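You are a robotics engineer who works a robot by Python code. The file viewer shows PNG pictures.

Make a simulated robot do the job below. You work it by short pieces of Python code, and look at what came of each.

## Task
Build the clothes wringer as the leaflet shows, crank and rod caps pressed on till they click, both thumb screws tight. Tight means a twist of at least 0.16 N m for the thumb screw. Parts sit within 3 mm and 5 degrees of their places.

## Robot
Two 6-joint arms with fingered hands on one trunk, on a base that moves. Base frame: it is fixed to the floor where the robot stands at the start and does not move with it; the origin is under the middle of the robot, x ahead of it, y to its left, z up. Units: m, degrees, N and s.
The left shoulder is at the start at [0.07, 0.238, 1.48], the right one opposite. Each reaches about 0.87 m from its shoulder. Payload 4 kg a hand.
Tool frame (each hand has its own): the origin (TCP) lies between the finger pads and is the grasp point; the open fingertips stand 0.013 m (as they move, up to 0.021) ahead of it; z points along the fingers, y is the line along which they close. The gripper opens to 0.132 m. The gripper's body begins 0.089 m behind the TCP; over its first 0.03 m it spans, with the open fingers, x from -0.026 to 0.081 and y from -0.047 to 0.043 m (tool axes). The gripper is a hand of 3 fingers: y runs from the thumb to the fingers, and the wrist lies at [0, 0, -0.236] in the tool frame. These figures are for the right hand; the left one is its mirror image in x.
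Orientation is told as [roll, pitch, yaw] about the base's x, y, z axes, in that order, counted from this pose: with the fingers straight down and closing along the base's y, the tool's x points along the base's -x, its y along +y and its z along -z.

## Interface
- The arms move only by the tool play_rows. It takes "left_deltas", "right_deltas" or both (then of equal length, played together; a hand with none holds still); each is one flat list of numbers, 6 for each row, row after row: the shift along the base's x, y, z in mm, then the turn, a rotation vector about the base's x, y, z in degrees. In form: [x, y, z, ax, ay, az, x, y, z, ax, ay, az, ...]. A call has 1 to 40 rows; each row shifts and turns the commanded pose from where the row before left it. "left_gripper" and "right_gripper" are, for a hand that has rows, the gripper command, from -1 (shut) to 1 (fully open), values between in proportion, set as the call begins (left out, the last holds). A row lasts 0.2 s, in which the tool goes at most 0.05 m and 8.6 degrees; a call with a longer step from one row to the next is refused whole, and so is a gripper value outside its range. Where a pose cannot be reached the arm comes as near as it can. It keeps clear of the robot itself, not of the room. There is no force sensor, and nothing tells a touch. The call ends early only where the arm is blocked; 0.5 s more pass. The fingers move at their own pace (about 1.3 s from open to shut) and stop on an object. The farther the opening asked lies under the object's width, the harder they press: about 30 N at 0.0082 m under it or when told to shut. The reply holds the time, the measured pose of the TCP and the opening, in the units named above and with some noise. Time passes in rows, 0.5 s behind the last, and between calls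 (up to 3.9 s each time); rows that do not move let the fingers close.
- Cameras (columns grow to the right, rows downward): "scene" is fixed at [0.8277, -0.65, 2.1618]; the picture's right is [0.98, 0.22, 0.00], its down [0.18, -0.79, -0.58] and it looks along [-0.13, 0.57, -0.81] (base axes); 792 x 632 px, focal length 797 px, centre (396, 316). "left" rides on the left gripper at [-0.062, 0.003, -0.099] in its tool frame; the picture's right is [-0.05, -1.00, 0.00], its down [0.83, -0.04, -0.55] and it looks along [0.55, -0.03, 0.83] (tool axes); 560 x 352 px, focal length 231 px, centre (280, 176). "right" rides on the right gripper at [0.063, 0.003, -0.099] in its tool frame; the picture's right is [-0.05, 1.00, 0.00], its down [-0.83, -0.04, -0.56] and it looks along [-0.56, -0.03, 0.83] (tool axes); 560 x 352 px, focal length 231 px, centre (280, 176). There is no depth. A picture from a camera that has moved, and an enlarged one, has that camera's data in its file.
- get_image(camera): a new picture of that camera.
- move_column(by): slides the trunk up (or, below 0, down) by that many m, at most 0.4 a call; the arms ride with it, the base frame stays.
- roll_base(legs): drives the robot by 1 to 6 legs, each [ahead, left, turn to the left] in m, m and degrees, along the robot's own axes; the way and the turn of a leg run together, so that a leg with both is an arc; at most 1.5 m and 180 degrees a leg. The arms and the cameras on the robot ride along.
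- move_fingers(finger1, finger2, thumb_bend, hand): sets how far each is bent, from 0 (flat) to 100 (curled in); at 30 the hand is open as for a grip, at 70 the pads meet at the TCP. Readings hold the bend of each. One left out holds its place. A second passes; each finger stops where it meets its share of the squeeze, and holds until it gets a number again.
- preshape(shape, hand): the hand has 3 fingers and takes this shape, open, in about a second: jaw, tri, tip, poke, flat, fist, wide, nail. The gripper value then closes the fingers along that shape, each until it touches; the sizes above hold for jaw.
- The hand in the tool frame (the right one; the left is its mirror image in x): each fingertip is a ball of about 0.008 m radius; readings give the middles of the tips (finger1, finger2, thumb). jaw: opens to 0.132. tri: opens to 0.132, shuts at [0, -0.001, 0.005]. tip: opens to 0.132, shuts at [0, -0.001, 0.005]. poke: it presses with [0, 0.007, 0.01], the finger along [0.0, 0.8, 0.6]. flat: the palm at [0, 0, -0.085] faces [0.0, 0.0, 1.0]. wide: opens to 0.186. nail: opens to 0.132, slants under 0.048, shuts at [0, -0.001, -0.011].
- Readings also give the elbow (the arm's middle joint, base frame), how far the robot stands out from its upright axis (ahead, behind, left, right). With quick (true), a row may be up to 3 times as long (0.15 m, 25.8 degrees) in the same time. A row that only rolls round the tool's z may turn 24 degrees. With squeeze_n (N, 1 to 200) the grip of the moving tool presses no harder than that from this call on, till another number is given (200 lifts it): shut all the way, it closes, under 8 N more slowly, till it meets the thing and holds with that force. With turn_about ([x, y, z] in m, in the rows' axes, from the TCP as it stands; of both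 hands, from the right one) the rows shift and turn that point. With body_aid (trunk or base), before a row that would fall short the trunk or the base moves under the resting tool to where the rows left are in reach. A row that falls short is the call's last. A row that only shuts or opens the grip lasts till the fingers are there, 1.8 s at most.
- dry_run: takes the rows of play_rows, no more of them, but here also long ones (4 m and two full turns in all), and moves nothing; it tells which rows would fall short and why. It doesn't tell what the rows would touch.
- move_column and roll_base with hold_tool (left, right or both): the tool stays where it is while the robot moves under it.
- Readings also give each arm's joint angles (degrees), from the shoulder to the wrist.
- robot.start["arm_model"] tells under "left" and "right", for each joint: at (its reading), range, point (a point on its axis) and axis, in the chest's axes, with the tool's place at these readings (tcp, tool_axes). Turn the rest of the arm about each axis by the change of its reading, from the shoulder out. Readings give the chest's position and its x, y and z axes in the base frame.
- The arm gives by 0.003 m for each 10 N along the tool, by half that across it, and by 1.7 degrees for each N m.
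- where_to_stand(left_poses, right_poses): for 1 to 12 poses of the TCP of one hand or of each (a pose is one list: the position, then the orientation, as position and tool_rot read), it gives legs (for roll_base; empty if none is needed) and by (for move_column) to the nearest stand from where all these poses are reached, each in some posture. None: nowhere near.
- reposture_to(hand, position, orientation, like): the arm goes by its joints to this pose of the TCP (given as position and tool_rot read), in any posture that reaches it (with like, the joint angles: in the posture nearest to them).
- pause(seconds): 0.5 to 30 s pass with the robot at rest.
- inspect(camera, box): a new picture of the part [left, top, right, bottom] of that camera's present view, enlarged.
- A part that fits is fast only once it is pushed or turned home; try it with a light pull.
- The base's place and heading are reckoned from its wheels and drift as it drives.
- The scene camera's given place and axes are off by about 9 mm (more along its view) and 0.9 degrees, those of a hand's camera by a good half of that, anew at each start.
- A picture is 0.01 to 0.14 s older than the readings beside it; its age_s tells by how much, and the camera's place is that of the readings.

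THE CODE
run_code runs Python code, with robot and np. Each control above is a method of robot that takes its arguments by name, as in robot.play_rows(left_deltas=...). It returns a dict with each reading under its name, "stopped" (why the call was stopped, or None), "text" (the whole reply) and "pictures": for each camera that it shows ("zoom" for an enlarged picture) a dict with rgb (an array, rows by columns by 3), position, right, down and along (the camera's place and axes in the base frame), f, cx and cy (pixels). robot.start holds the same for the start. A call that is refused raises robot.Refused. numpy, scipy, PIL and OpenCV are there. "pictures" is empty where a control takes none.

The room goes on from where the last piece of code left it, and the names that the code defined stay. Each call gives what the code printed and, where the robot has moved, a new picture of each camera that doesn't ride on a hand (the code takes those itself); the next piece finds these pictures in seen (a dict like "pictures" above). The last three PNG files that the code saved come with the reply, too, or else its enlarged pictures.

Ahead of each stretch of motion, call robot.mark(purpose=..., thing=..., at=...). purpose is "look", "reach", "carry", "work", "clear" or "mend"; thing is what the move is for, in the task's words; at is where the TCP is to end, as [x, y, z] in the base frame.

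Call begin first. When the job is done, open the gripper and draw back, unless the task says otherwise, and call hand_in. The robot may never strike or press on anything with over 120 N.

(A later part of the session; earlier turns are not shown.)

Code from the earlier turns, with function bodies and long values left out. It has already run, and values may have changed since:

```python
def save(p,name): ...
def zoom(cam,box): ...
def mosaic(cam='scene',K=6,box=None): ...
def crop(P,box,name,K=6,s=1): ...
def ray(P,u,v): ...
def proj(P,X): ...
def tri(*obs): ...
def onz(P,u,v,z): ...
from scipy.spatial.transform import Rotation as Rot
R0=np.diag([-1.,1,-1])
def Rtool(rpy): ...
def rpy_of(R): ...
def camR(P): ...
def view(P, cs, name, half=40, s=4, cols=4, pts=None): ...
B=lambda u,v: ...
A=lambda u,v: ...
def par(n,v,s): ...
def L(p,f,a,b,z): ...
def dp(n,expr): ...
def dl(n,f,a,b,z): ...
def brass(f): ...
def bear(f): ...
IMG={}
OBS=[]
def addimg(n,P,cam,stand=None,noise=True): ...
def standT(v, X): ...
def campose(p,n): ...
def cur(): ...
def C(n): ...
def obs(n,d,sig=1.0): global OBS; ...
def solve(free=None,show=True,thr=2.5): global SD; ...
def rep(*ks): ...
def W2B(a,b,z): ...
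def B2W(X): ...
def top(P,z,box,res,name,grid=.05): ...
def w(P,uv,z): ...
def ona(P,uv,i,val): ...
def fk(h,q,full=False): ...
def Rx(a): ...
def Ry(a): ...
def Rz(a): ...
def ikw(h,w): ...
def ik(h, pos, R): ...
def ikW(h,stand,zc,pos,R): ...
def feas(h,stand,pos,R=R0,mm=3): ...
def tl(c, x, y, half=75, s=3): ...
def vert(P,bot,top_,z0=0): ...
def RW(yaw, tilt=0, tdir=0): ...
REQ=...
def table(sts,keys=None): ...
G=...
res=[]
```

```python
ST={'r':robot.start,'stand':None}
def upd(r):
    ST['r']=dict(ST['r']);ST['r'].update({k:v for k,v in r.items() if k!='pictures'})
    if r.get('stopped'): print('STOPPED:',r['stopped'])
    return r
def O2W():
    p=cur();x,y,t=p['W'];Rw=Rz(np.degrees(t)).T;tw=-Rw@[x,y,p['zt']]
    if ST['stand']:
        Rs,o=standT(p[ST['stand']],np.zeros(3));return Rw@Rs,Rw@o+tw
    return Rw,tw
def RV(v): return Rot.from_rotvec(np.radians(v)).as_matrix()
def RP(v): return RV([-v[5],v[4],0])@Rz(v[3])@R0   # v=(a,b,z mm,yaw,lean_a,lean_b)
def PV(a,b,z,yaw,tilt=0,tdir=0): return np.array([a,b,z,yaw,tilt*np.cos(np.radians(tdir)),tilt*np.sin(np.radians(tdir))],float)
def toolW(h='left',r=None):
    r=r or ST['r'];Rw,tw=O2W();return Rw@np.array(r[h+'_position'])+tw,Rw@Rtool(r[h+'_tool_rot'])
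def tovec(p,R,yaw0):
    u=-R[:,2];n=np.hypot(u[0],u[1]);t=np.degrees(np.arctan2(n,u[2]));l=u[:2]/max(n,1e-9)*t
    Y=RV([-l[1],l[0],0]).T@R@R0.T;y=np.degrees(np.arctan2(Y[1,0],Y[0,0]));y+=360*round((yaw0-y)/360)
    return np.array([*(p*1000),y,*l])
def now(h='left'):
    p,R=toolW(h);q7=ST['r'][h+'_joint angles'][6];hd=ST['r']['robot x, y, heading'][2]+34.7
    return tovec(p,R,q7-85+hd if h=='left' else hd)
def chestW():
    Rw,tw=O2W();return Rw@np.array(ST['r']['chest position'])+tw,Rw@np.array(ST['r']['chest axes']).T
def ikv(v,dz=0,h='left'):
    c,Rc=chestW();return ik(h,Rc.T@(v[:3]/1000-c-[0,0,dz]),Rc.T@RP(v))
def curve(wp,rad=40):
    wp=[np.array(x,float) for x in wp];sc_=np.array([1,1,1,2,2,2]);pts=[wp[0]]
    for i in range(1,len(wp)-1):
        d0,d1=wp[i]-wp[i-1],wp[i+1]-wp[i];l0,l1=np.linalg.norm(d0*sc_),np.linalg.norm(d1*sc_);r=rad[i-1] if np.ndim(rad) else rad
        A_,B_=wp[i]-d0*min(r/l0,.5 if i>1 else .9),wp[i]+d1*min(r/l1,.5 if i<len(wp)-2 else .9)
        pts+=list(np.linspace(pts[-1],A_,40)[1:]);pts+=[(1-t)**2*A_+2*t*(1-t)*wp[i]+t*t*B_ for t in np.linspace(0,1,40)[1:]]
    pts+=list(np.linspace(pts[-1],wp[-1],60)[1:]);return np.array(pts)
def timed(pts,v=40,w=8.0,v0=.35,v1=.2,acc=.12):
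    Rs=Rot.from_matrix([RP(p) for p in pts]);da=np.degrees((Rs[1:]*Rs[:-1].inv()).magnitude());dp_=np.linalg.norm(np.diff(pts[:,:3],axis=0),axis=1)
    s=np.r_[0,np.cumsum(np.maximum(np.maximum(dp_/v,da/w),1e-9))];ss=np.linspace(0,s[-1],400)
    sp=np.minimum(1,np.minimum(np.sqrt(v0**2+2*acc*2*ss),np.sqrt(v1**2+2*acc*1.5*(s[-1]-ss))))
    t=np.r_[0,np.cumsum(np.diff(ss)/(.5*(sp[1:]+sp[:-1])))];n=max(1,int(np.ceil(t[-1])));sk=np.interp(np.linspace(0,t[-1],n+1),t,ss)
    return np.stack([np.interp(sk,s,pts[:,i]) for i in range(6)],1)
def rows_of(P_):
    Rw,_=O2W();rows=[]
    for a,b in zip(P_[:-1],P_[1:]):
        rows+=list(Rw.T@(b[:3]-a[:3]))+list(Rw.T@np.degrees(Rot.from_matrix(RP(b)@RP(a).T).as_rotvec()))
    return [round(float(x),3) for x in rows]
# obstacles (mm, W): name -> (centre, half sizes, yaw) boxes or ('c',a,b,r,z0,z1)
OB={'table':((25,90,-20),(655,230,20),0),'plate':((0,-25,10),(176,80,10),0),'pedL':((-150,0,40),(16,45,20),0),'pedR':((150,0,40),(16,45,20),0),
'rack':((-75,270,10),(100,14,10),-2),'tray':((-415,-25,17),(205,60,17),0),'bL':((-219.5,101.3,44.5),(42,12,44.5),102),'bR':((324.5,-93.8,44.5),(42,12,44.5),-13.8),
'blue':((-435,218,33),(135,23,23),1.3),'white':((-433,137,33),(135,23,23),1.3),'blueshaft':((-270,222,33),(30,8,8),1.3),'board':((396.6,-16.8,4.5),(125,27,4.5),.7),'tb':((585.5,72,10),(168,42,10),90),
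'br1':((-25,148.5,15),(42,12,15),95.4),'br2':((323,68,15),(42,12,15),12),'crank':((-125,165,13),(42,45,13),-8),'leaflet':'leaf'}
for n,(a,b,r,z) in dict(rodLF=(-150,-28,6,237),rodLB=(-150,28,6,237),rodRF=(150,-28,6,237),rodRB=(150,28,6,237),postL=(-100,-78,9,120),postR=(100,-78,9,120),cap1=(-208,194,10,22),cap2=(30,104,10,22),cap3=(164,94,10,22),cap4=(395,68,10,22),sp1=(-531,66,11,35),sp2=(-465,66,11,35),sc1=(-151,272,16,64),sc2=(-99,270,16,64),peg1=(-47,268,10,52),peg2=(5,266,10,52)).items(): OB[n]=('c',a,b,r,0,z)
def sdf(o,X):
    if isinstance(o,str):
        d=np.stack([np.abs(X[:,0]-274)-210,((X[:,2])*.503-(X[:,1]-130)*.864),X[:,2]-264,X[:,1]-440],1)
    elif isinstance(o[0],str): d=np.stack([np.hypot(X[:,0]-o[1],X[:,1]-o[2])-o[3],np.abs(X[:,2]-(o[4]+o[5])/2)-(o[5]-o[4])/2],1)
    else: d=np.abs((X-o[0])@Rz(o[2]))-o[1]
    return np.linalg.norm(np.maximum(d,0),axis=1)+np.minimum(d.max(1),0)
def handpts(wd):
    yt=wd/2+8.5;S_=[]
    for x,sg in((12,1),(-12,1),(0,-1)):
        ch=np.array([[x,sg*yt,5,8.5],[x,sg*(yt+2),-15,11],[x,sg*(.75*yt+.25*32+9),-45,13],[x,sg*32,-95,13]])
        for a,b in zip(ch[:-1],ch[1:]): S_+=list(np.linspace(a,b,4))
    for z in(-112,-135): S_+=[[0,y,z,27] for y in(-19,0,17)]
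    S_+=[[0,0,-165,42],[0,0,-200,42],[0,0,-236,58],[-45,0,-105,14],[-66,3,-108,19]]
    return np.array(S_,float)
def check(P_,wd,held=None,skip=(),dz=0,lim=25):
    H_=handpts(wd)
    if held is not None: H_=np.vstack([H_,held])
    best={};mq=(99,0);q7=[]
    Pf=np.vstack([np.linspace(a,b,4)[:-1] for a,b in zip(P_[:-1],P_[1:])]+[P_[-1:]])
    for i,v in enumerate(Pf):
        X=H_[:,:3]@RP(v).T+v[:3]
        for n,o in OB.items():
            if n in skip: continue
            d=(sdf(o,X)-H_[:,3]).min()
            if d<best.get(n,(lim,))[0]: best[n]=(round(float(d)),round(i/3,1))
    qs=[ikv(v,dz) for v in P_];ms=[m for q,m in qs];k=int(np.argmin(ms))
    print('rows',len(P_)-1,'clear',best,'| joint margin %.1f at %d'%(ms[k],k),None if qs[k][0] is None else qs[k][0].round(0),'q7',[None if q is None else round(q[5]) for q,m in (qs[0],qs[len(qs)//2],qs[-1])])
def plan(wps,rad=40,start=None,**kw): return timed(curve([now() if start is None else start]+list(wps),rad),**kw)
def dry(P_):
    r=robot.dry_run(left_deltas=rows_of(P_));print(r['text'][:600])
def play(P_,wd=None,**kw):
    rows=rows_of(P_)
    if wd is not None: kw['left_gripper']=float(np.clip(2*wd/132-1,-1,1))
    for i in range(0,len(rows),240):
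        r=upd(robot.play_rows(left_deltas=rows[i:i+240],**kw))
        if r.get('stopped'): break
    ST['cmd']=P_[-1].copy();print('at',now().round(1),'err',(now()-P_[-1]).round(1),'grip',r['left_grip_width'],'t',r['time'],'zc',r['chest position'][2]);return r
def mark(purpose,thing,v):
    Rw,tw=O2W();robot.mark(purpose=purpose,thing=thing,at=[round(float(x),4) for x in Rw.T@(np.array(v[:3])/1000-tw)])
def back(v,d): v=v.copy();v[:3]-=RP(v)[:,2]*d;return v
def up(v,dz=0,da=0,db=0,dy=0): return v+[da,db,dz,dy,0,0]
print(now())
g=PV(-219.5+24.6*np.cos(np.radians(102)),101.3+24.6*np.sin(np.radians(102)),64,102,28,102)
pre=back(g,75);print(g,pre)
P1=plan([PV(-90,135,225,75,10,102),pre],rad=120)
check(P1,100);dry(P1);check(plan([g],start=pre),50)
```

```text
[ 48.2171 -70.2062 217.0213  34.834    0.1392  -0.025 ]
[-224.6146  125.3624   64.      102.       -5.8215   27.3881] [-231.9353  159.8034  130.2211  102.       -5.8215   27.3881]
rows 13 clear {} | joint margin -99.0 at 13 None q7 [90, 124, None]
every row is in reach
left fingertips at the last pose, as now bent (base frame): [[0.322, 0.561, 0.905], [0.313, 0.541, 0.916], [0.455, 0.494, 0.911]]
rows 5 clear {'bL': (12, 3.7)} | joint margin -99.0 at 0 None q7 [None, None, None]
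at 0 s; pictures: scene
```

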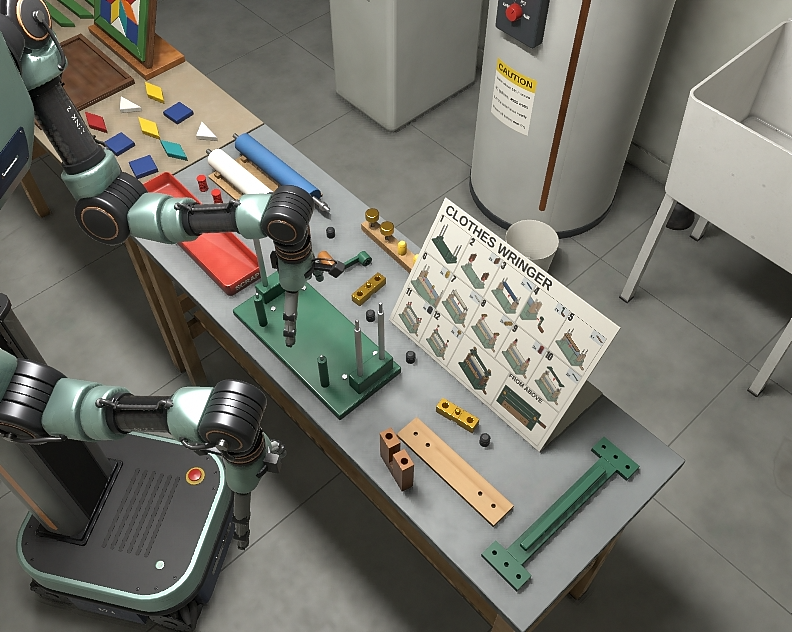

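```python
for tilt in(28,22):
  g=PV(-224.6,125.4,66,102,tilt,102);pre=back(g,60)
  for dz in(0,-.02,-.04,-.06,-.08,-.1):
    print(tilt,dz,[(None if q is None else q.round(0),round(m)) for q,m in(ikv(pre,dz),ikv(g,dz))])
for tilt in(28,22):
  for dz in(.014,0,-.02): print(tilt,dz,ikv(PV(-150,-24.6,310,-90,tilt,-90),dz),ikv(PV(-150,-24.6,127,-90,tilt,-90),dz))
  check(plan([PV(-150,-24.6,127,-90,tilt,-90)],start=PV(-150,-24.6,310,-90,tilt,-90)),24)
# front-leg option
for tilt in(22,28):
  g2=PV(-214.4,77.2,66,-78,tilt,-78);check(plan([g2],start=up(g2,60)),44)
print(robot.dry_run(left_deltas=rows_of(plan([PV(-90,135,225,75,10,102),pre,g],rad=120))))
```

```text
28 0 [(None, -99), (None, -99)]
28 -0.02 [(array([ 27.,  39.,  30.,  51., -92., 119.]), 1), (None, -99)]
28 -0.04 [(array([ 22.,  41.,  39.,  55., -96., 123.]), 11), (array([ 23.,  36.,  32.,  52., -89., 120.]), 4)]
28 -0.06 [(array([ 19.,  43.,  46.,  59., -98., 127.]), 17), (array([ 18.,  38.,  42.,  56., -92., 125.]), 13)]
28 -0.08 [(array([  17.,   45.,   52.,   62., -100.,  130.]), 15), (array([ 15.,  40.,  49.,  59., -95., 129.]), 20)]
28 -0.1 [(array([  15.,   47.,   56.,   65., -102.,  133.]), 13), (array([ 13.,  43.,  54.,  62., -97., 132.]), 18)]
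22 0 [(array([ 17.,  39.,  44.,  53., -88., 126.]), 15), (array([ 22.,  34.,  30.,  48., -80., 120.]), 1)]
22 -0.02 [(array([ 14.,  41.,  51.,  56., -91., 130.]), 22), (array([ 17.,  36.,  41.,  51., -84., 125.]), 12)]
22 -0.04 [(array([ 12.,  43.,  56.,  59., -93., 133.]), 22), (array([ 13.,  38.,  48.,  54., -87., 129.]), 20)]
22 -0.06 [(array([ 10.,  45.,  61.,  61., -95., 136.]), 20), (array([ 10.,  40.,  55.,  56., -89., 132.]), 26)]
22 -0.08 [(array([  9.,  48.,  65.,  64., -96., 138.]), 19), (array([  8.,  42.,  60.,  59., -91., 135.]), 24)]
22 -0.1 [(array([  7.,  50.,  68.,  67., -97., 141.]), 18), (array([  6.,  44.,  64.,  62., -93., 138.]), 22)]
28 0.014 (array([-18.8025,  -1.1172, 136.8041, -23.9658, -99.8188, -43.1861]), np.float64(7.195945623161663)) (array([-21.9923,  -0.4699, 105.3949, -24.9312, -68.2764, -28.697 ]), np.float64(22.530100012125118))
28 0 (array([ -17.5292,   -1.1968,  138.6191,  -24.2964, -102.6201,  -44.5117]), np.float64(5.380933955289322)) (array([-22.4622,  -0.4993, 108.3011, -24.5701, -70.4838, -29.7987]), np.float64(22.5007284864694))
28 -0.02 (array([ -15.3816,   -1.3177,  141.0421,  -24.9244, -106.7497,  -46.5371]), np.float64(2.9578771367621073)) (array([-22.9547,  -0.5455, 112.294 , -24.1389, -73.6647, -31.3351]), np.float64(22.45450234111312))
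rows 8 clear {'rodLF': (6, 8.0)} | joint margin 5.4 at 0 [ -18.   -1.  139.  -24. -103.  -45.] q7 [-45, -36, -30]
22 0.014 (array([ -15.4815,    8.2303,  136.083 ,  -11.2262, -108.1538,  -36.3282]), np.float64(6.846151164936842)) (array([-20.12  ,   3.5477, 105.8838, -15.5792, -73.8099, -30.3299]), np.float64(26.547742518699486))
22 0 (array([ -14.1013,    8.7766,  137.7781,  -10.822 , -111.2071,  -36.6788]), np.float64(3.7928825831307904)) (array([-20.4897,   3.768 , 108.7099, -15.2238, -76.2022, -30.9176]), np.float64(26.76795952485908))
22 -0.02 (array([ -11.814 ,    9.5934,  140.0208,  -10.2057, -115.7008,  -37.1715]), np.float64(-0.7007822119715996)) (array([-20.8354,   4.1133, 112.5878, -14.7432, -79.6524, -31.7093]), np.float64(27.113317538994323))
rows 8 clear {'rodLF': (6, 8.0)} | joint margin 3.8 at 0 [ -14.    9.  138.  -11. -111.  -37.] q7 [-37, -34, -31]
rows 4 clear {'bL': (9, 3.0), 'rodLF': (7, 4.0), 'rodLB': (4, 1.0), 'pedL': (19, 4.0)} | joint margin 38.6 at 0 [-17.  26. 101.   4. -76. -14.] q7 [-14, -15, -16]
rows 4 clear {'bL': (9, 2.7), 'rodLF': (-6, 4.0), 'rodLB': (3, 4.0), 'pedL': (18, 4.0)} | joint margin 40.3 at 4 [-15.  17.  88. -11. -64. -13.] q7 [-13, -13, -13]
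{'stopped': None, 'text': 'every row is in reach\nleft fingertips at the last pose, as now bent (base frame): [[0.308, 0.529, 0.841], [0.3, 0.509, 0.85], [0.442, 0.462, 0.847]]', 'every row is in reach': '', 'left fingertips at the last pose, as now bent (base frame)': [[0.308, 0.529, 0.841], [0.3, 0.509, 0.85], [0.442, 0.462, 0.847]], 'pictures': {}}
at 0 s; pictures: scene
```

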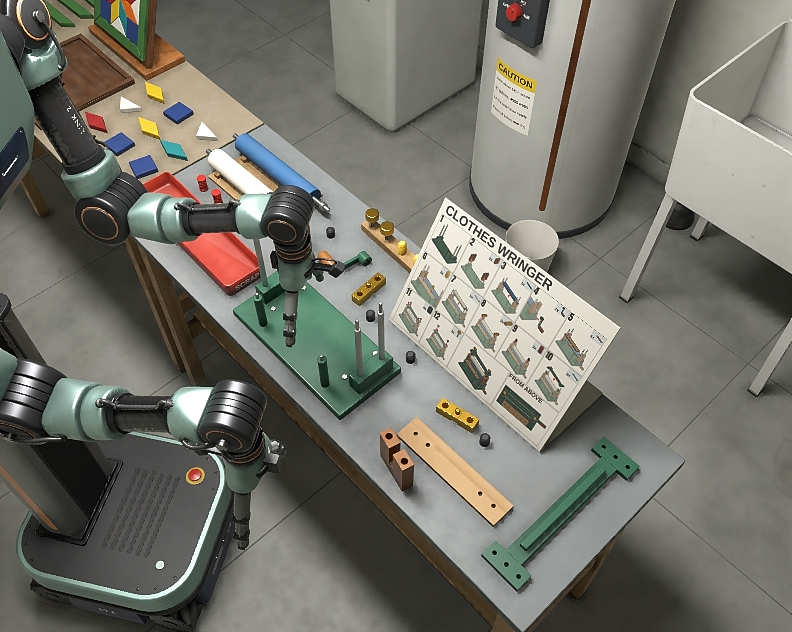

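```python
g=PV(-224.6,125.4,68,102,24,102);pre=back(g,60)
P1=plan([PV(-100,130,215,78,10,102),pre],rad=120);check(P1,100)
mark('reach','left bearing block',pre)
r=play(P1,wd=54);print(r['text'])
def shot(n,cam='left',K=3,box=None):
    P=mosaic(cam,K,box);addimg(n,P,cam,ST['stand'] if cam!='scene' else None);IMG[n]['r']=ST['r'];return P
P=shot('L1');save(P,'a.png')
```

```text
rows 13 clear {} | joint margin 8.0 at 3 [  15.    5.   91.    8. -107.  105.] q7 [90, 126, 123]
at [-231.4  147.6  123.3  102.    -4.9   23.2] err [-1.7 -1.7  0.5  0.   0.  -0.3] grip 0.0536 t 3.8 zc 1.4801
time: 3.8
left_position: [0.3817, 0.514, 0.9072]
left_tool_rot: [0.0, 23.7, 67.3]
left_grip_width: 0.0536
left_shape: jaw
left_bend: [54.0, 54.0, 54.0]
left_fingertips: [[-0.0119, 0.0343, 0.0048], [0.0121, 0.034, 0.0054], [0.0002, -0.0357, 0.0035]]
left_joint angles: [17.1, 39.5, 0.0, 43.7, 54.5, -89.7, 125.6]
left_elbow: [0.1709, 0.445, 1.2519]
right_position: [0.5304, -0.195, 1.0303]
right_tool_rot: [0.1, 0.0, 0.1]
right_grip_width: 0.132
right_shape: jaw
right_bend: [30.0, 30.0, 30.0]
right_fingertips: [[0.0125, 0.074, 0.0047], [-0.0121, 0.0743, 0.0054], [0.0004, -0.0751, 0.0047]]
right_joint angles: [22.7, -6.3, 0.0, 85.6, -6.1, -108.3, -89.6]
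right_elbow: [0.2191, -0.2017, 1.1969]
left joints allow a turn about the tool's z of: [290.0, -40.0]
trunk travel left (down, up): [-0.925, 0.015]
robot x, y, heading: [0.0032, 0.0066, 0.1]
stands out: [0.57, 0.235, 0.662, 0.296]
chest position: [0.0035, 0.001, 1.4801]
chest axes: [[1.0, 0.0, -0.0024], [0.0, 1.0, -0.0012], [0.0024, 0.0012, 1.0]]
at 4 s; pictures: scene, a.png
```

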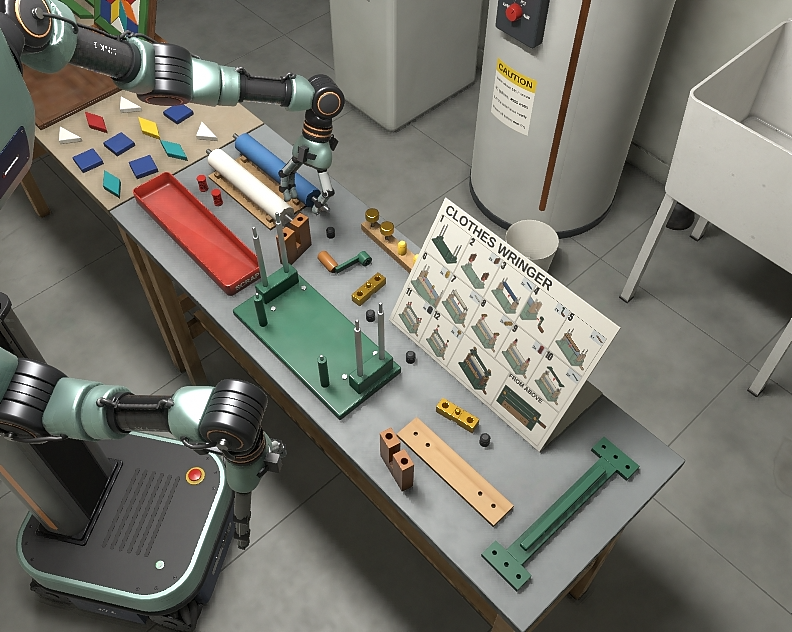

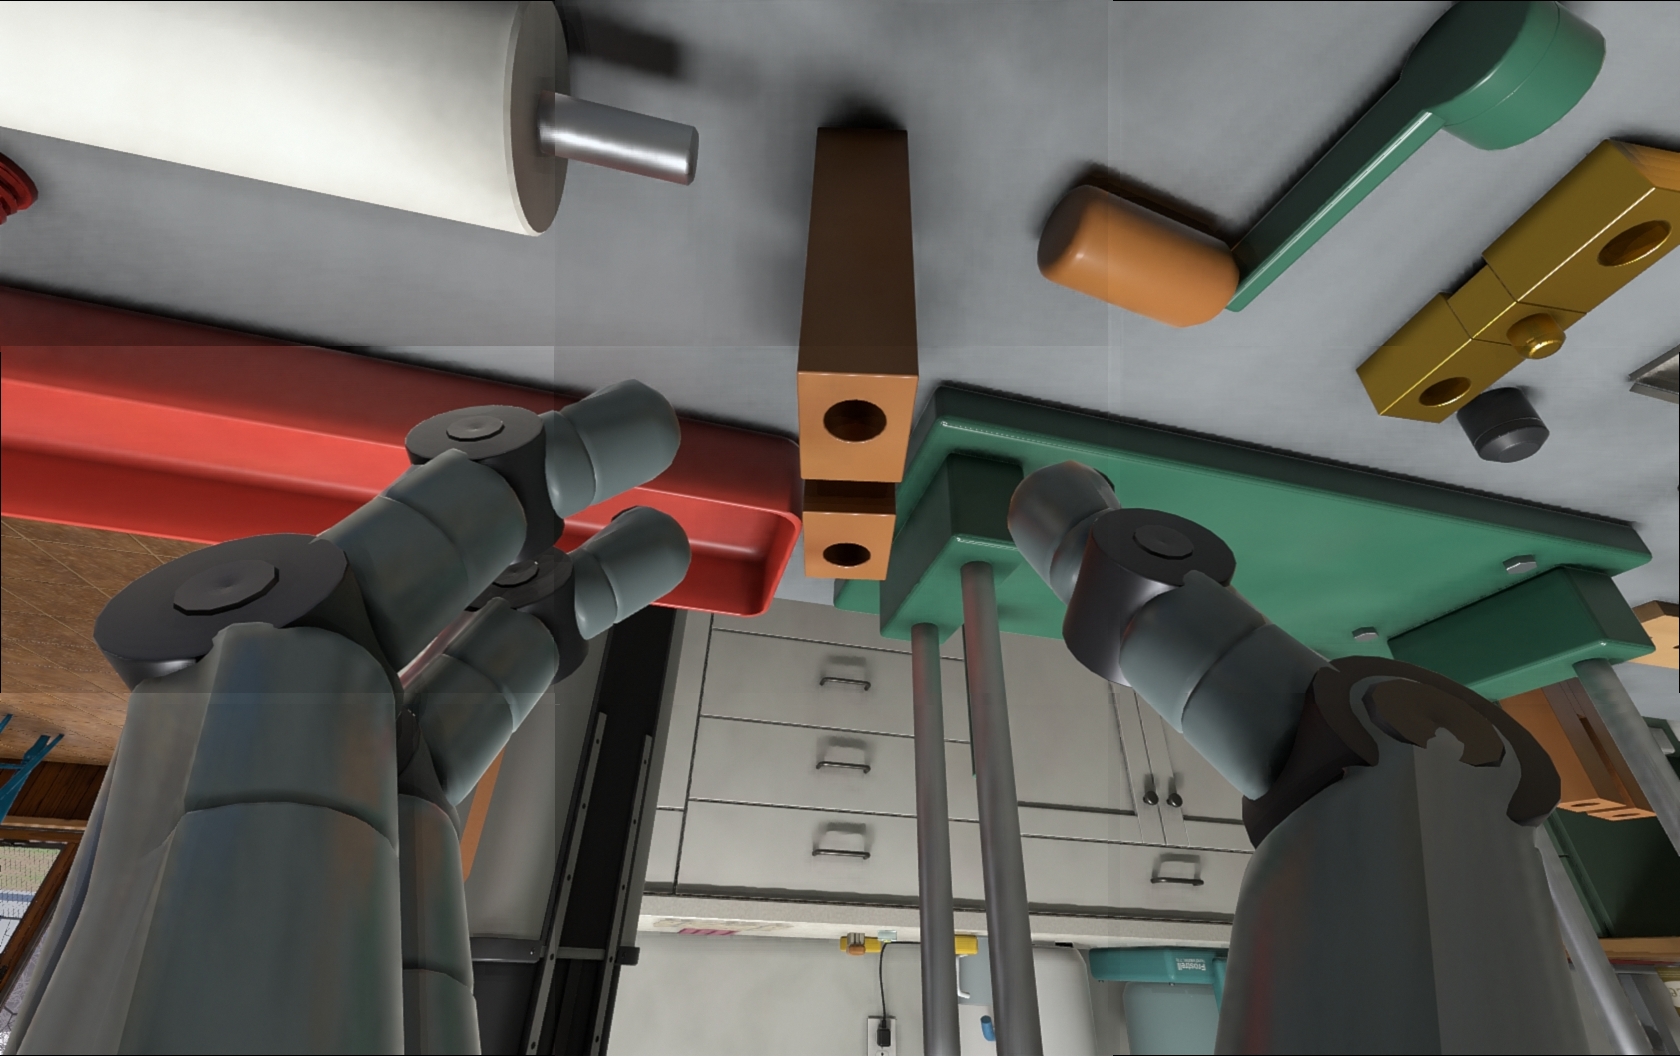

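```python
M1=shot('M1','scene',6,[170,120,430,330])
crop(M1,[190,130,390,330],'a.png')
crop(M1,[240,205,380,310],'b.png',s=2)
```

```text
at 4 s; pictures: a.png, b.png
```

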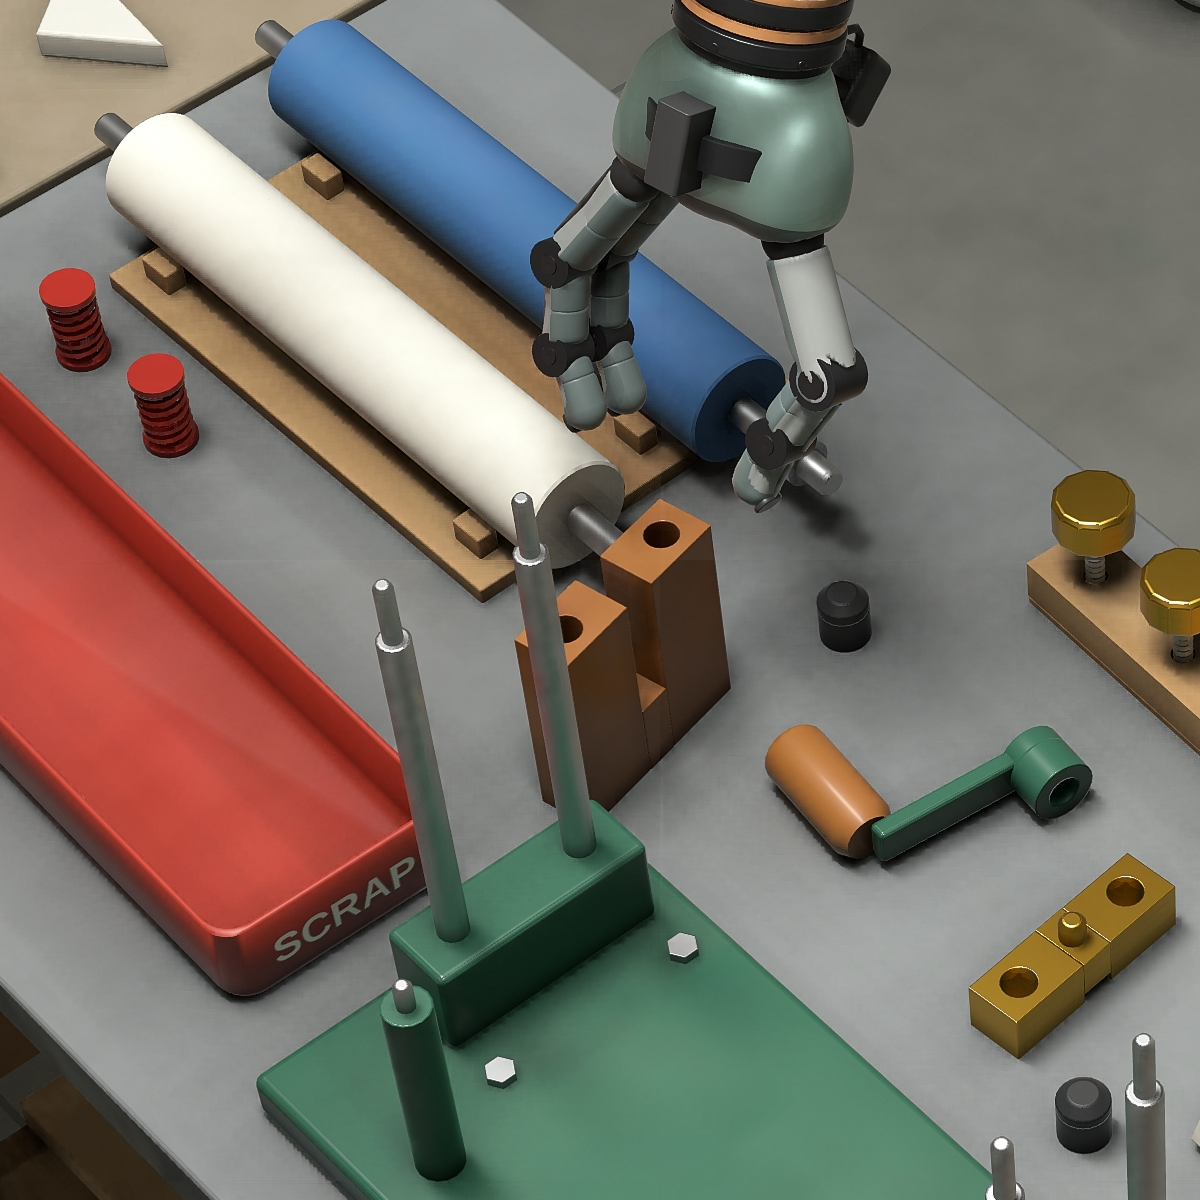

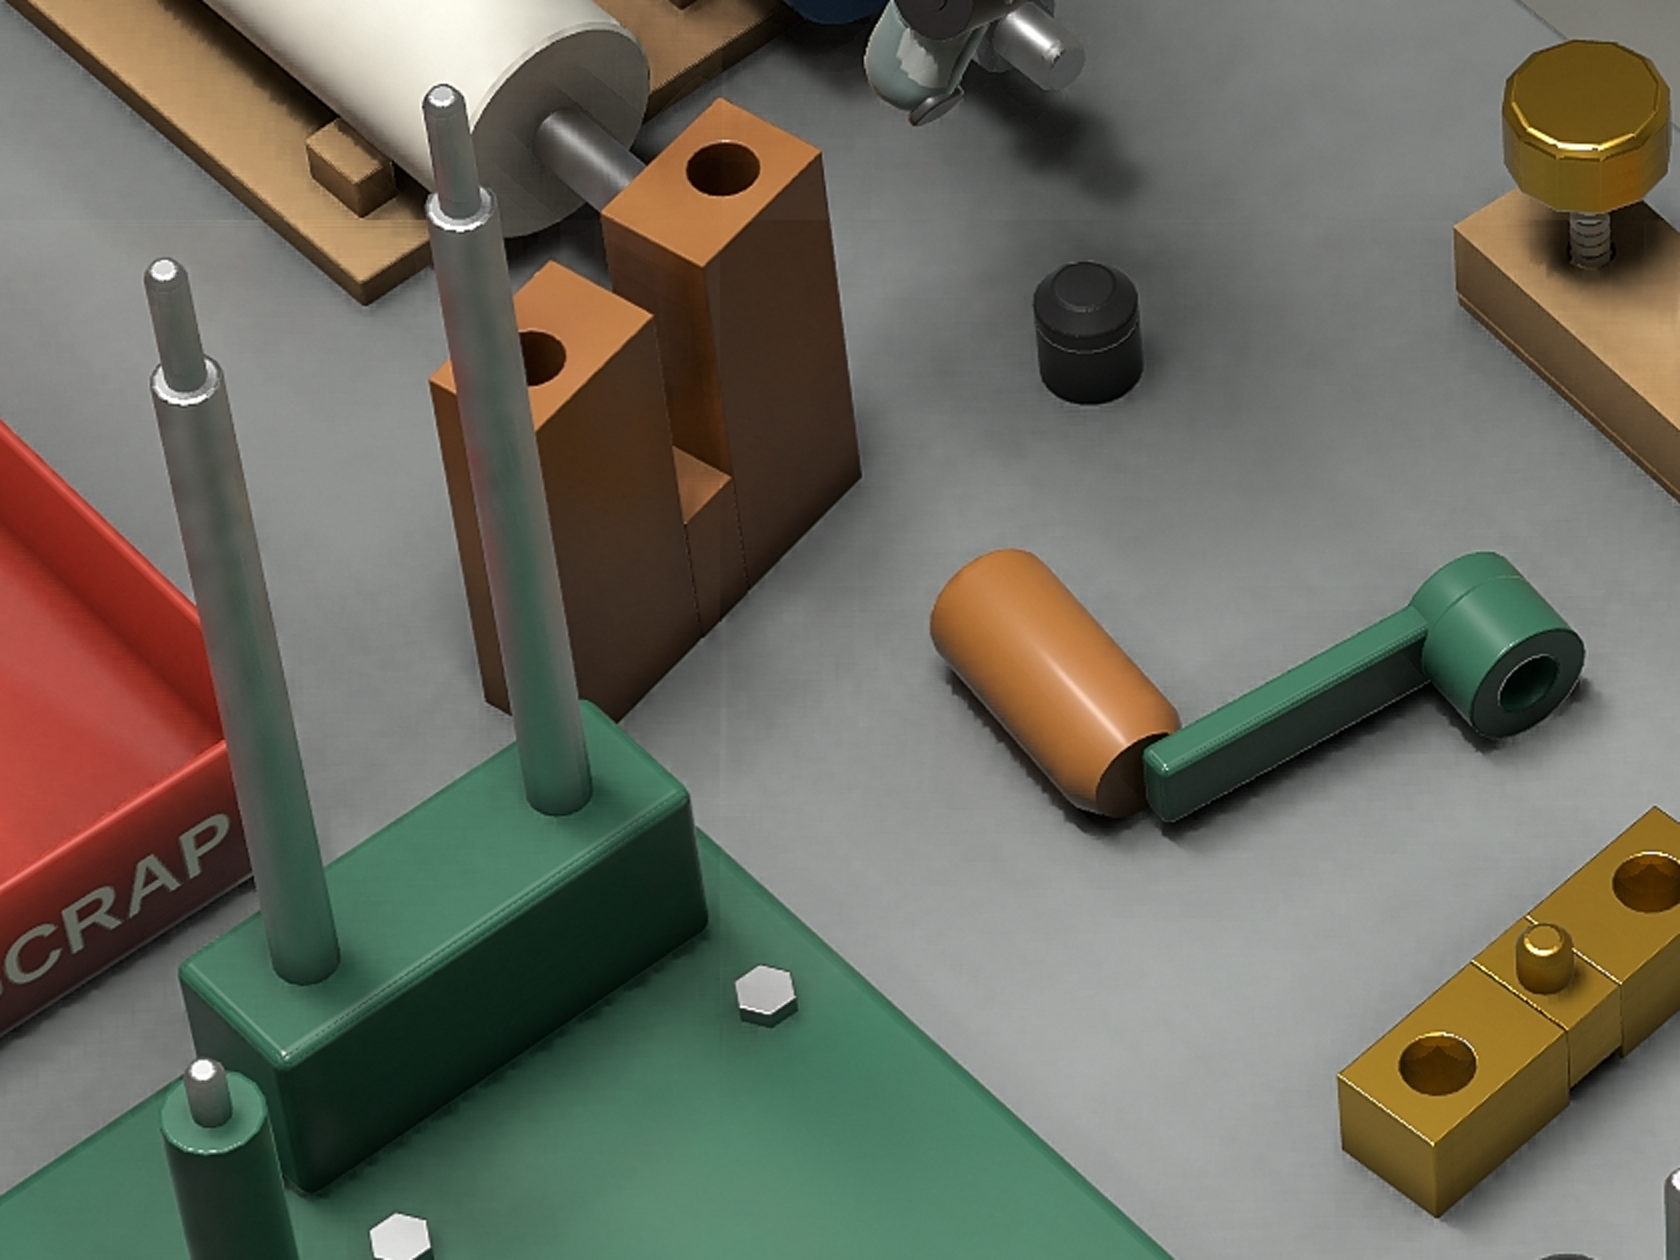

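```python
def wpar(n,a,b,yaw):
    X=W2B(a/1000,b/1000,0);par(n,[X[0],X[1],np.radians(yaw)+cur()['W'][2]],1)
def wpose(n):
    v=cur()[n];X=B2W([v[0],v[1],0])*1000;return np.array([X[0],X[1],np.degrees(v[2]-cur()['W'][2])])
wpar('bL',-219.5,101.3,102);bear('bL')
par('caph',.022,1)
for n,(a,b) in dict(cap1=(-208,194),cap2=(30,104),cap3=(164,94),cap4=(395,68)).items():
    par(n,[a/1000,b/1000],1);dp(n,"L(p,'W',p['%s'][0],p['%s'][1],p['caph'])"%(n,n));dp(n+'_0',"L(p,'W',p['%s'][0],p['%s'][1],0)"%(n,n))
q=lambda u,v:(1440+(u+.5)/2-.5,1230+(v+.5)/2-.5)
obs('M1',{k:q(*v) for k,v in dict(bL_h1=(723,167),bL_a=(822,152),bL_b=(720,98),bL_c=(429,381),bL_a0=(861,477),rodLF=(163,269),rodLB=(441,97),shLF=(186,378),shLB=(461,208),ftLF=(306,957),ftLB=(559,788),boltBL=(765,989),cap1=(1085,285)).items()},0.8)
obs('M0',{'cap2':tl(B(903,755),225,610),'cap2_0':tl(B(903,755),229,723),'cap3':tl(B(1143,1003),677,612),'cap3_0':tl(B(1143,1003),677,723),'cap4':A(612,264)})
l1=dict(bL_h1=(855,420),bL_h2=(846,554),bL_a=(918,375),bL_b=(797,372),bL_c=(806,577),bL_d=(886,580),bL_a0=(907,130),bL_b0=(818,127),br1_h1=(1444,391),br1_h2=(1634,242),br1_pin=(1541,342),br1_b=(1379,413),br1_b0=(1356,371),br1_a=(1441,422),boltFR=(1366,636),boltBR=(1520,567),cap2=(1510,442))
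obs('L1',l1,1.2)
solve();rep('cam_left','cam_scene','zt','W','s','ztip','zsh','zped','beh','bel','bew','brh','caph','n_L0','n_L1');print(wpose('bL'))
view(IMG['L1']['P'],list(l1.values()),'a.png',half=32,s=4,cols=6)
```

```text
rms 0.75 n 105
   R0 bR_a [-0.1  4.1]
   M1 boltBL [-2.2  0.8]
   L1 br1_b0 [-0.9 -3.5]
   L1 cap2 [3.4 1.9]
cam_left [  0.3  -0.5   4.6  -2.5 -10.    1.6] +- [1.3 1.7 1.8 1.9 2.4 2.2]
cam_scene [11.7 -6.7 18.8 12.3  4.5  3.2] +- [3.  2.7 3.4 1.2 1.7 2.4]
zt [782.9] +- [2.3]
W [ 485.9  262.1 -605.2] +- [0.9 1.1 2.9]
s [28.] +- [0.1]
ztip [236.4] +- [0.8]
zsh [210.1] +- [0.8]
zped [60.] +- [0.6]
beh [89.5] +- [0.3]
bel [41.8] +- [0.1]
bew [11.8] +- [0.1]
brh [21.8] +- [0.3]
caph [20.3] +- [0.5]
n_L0 [-0.1  0.1 -0.1 -0.6 -0.2 -0.3] +- [0.3 0.3 0.3 1.  0.9 0.9]
n_L1 [ 0.1 -0.1  0.1  0.5 -0.1  0.3] +- [0.3 0.3 0.3 1.  0.9 0.9]
[-217.2551  100.0152  102.9551]
at 4 s; pictures: a.png
```

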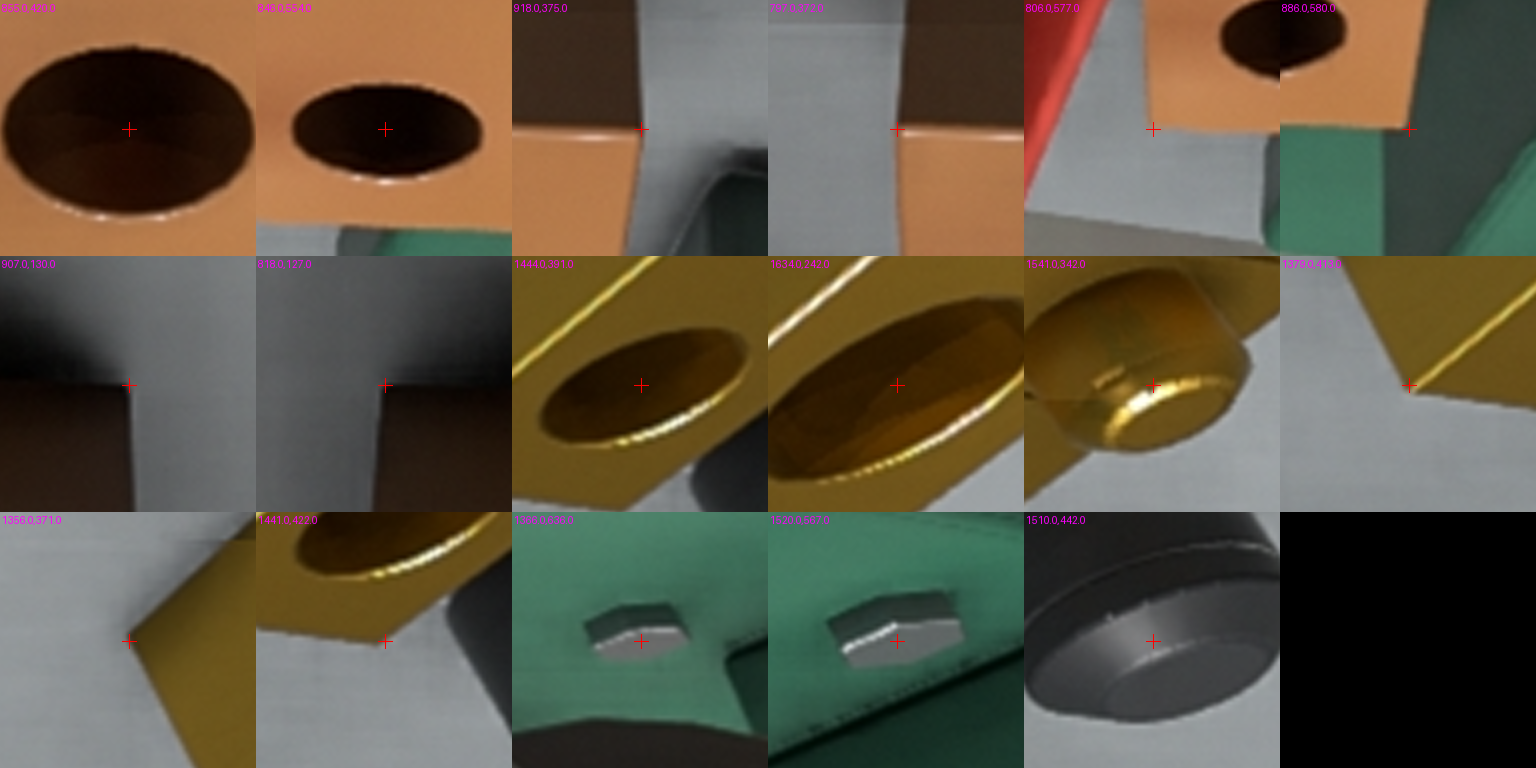

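```python
par('bb2',.04,1)
for S_,sg in(('R',''),('L','-')): dl('boltB'+S_,'W',sg+'ba','bb2','zbolt')
obs('L1',dict(cap2=(1515,451.3),br1_pin=(1544.5,349),br1_b=(1379.5,414.5),br1_b0=(1356,369.5),br1_a=(1439.5,423),boltBR=(1521.5,567.5)),1.2)
OBS=[o for o in OBS if o[:2]!=('R0','bR_a')]
solve();rep('cam_left','zt','W','caph','bb2');b=wpose('bL');print(b,now())
g=PV(b[0]+24.6*np.cos(np.radians(b[2])),b[1]+24.6*np.sin(np.radians(b[2])),68,b[2],24,b[2])
g[:3]-=RP(g)[:,2]*4.5   # tip centres on the leg's middle
g[2]=70
P1=plan([g],v=20);check(P1,54)
mark('reach','left bearing block',g);r=play(P1)
P=shot('L2');save(P,'a.png')
```

```text
rms 0.43 n 104
cam_left [ 0.   0.1  4.2 -0.7 -9.5 -0.6] +- [1.3 1.7 1.8 1.9 2.4 2.2]
zt [783.7] +- [2.2]
W [ 485.7  262.1 -604.9] +- [0.9 1.1 2.9]
caph [22.1] +- [0.4]
bb2 [42.3] +- [0.3]
[-217.3366  100.4752  103.0736] [-228.7935  148.0605  123.5407  101.9601   -4.9114   23.1855]
rows 6 clear {'bL': (13, 6.0)} | joint margin -4.0 at 6 [ 25.  34.  25.  49. -80. 118.] q7 [124, 121, 118]
at [-222.3  127.6   69.7  103.    -5.5   23.9] err [ 1.   1.4 -0.3 -0.1 -0.1  0.5] grip 0.0536 t 5.2 zc 1.4801
at 5 s; pictures: scene, a.png
```

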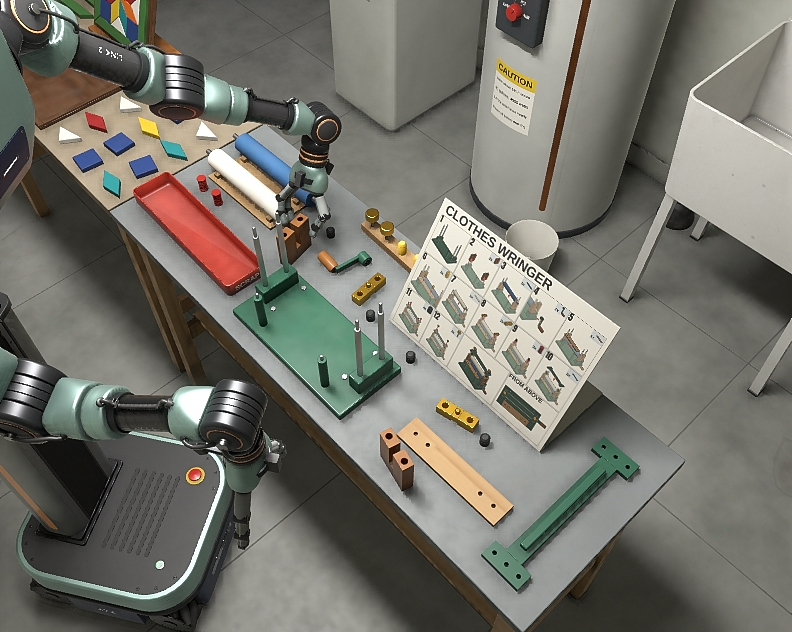

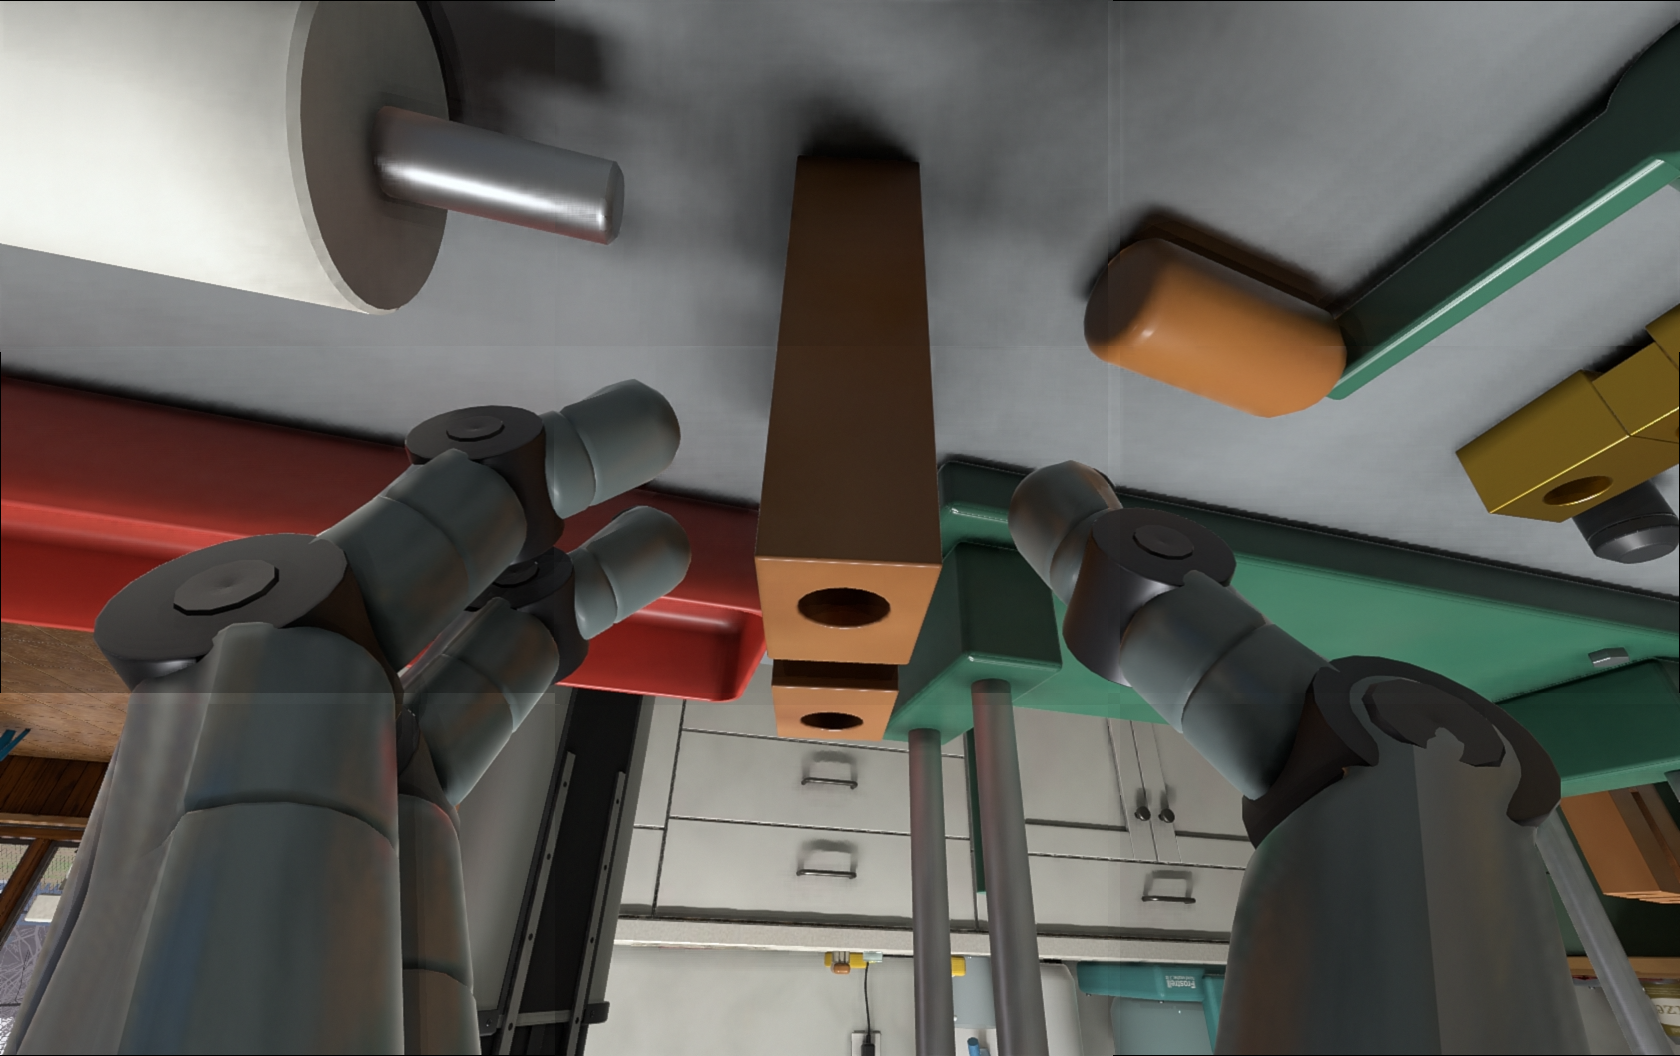

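```python
for i in range(3):
    rr=robot.get_image(camera='left');print(rr['pictures']['left']['position'],rr['pictures']['left']['along'],[k for k in rr if k!='pictures'])
obs('L2',dict(bL_h1=(843.5,608),bL_h2=(831,721),bL_a=(941,565),bL_b=(755,558),bL_c=(777,736),bL_d=(884,740),bL_a0=(919,162),bL_b0=(798,155),br1_h1=(1578,490),br1_b=(1490,513),br1_b0=(1456,453),br1_a=(1559,522),boltBR=(1611,661),cap2=(1640,544)),1.3)
solve();rep('cam_left','zt','W');print(wpose('bL'),now())
def grip(sq,wd=0,n=1):
    r=upd(robot.play_rows(left_deltas=[0.]*6*n,left_gripper=float(2*wd/132-1),squeeze_n=sq))
    print('grip',r['left_grip_width'],r['left_bend'],r['left_fingertips'],'t',r['time'],now().round(1));return r
r=grip(14)
P=shot('L3');save(P,'a.png')
```

```text
[0.4076 0.5829 0.9194] [-0.2878 -0.7994 -0.5274] ['stopped', 'text', 'taken']
[0.4076 0.5829 0.9194] [-0.2878 -0.7994 -0.5274] ['stopped', 'text', 'taken']
[0.4076 0.5829 0.9194] [-0.2878 -0.7994 -0.5274] ['stopped', 'text', 'taken']
rms 0.57 n 118
   L2 cap2 [1.9 4.7]
cam_left [-0.3 -0.3  4.2 -0.8 -9.4 -0.3] +- [1.3 1.7 1.7 1.5 2.3 2. ]
zt [784.3] +- [2.2]
W [ 486.   262.5 -605.5] +- [0.9 1.  2.8]
[-217.1642  100.4103  103.0645] [-222.3815  126.9881   69.1474  102.9936   -5.5086   23.8727]
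grip 0.0211 [63.0, 63.0, 64.0] [[-0.0117, 0.0188, 0.0055], [0.012, 0.0188, 0.0052], [-0.0001, -0.0171, 0.0042]] t 7.1 [-222.9  127.2   69.1  103.1   -5.4   23.8]
at 7 s; pictures: scene, a.png
```

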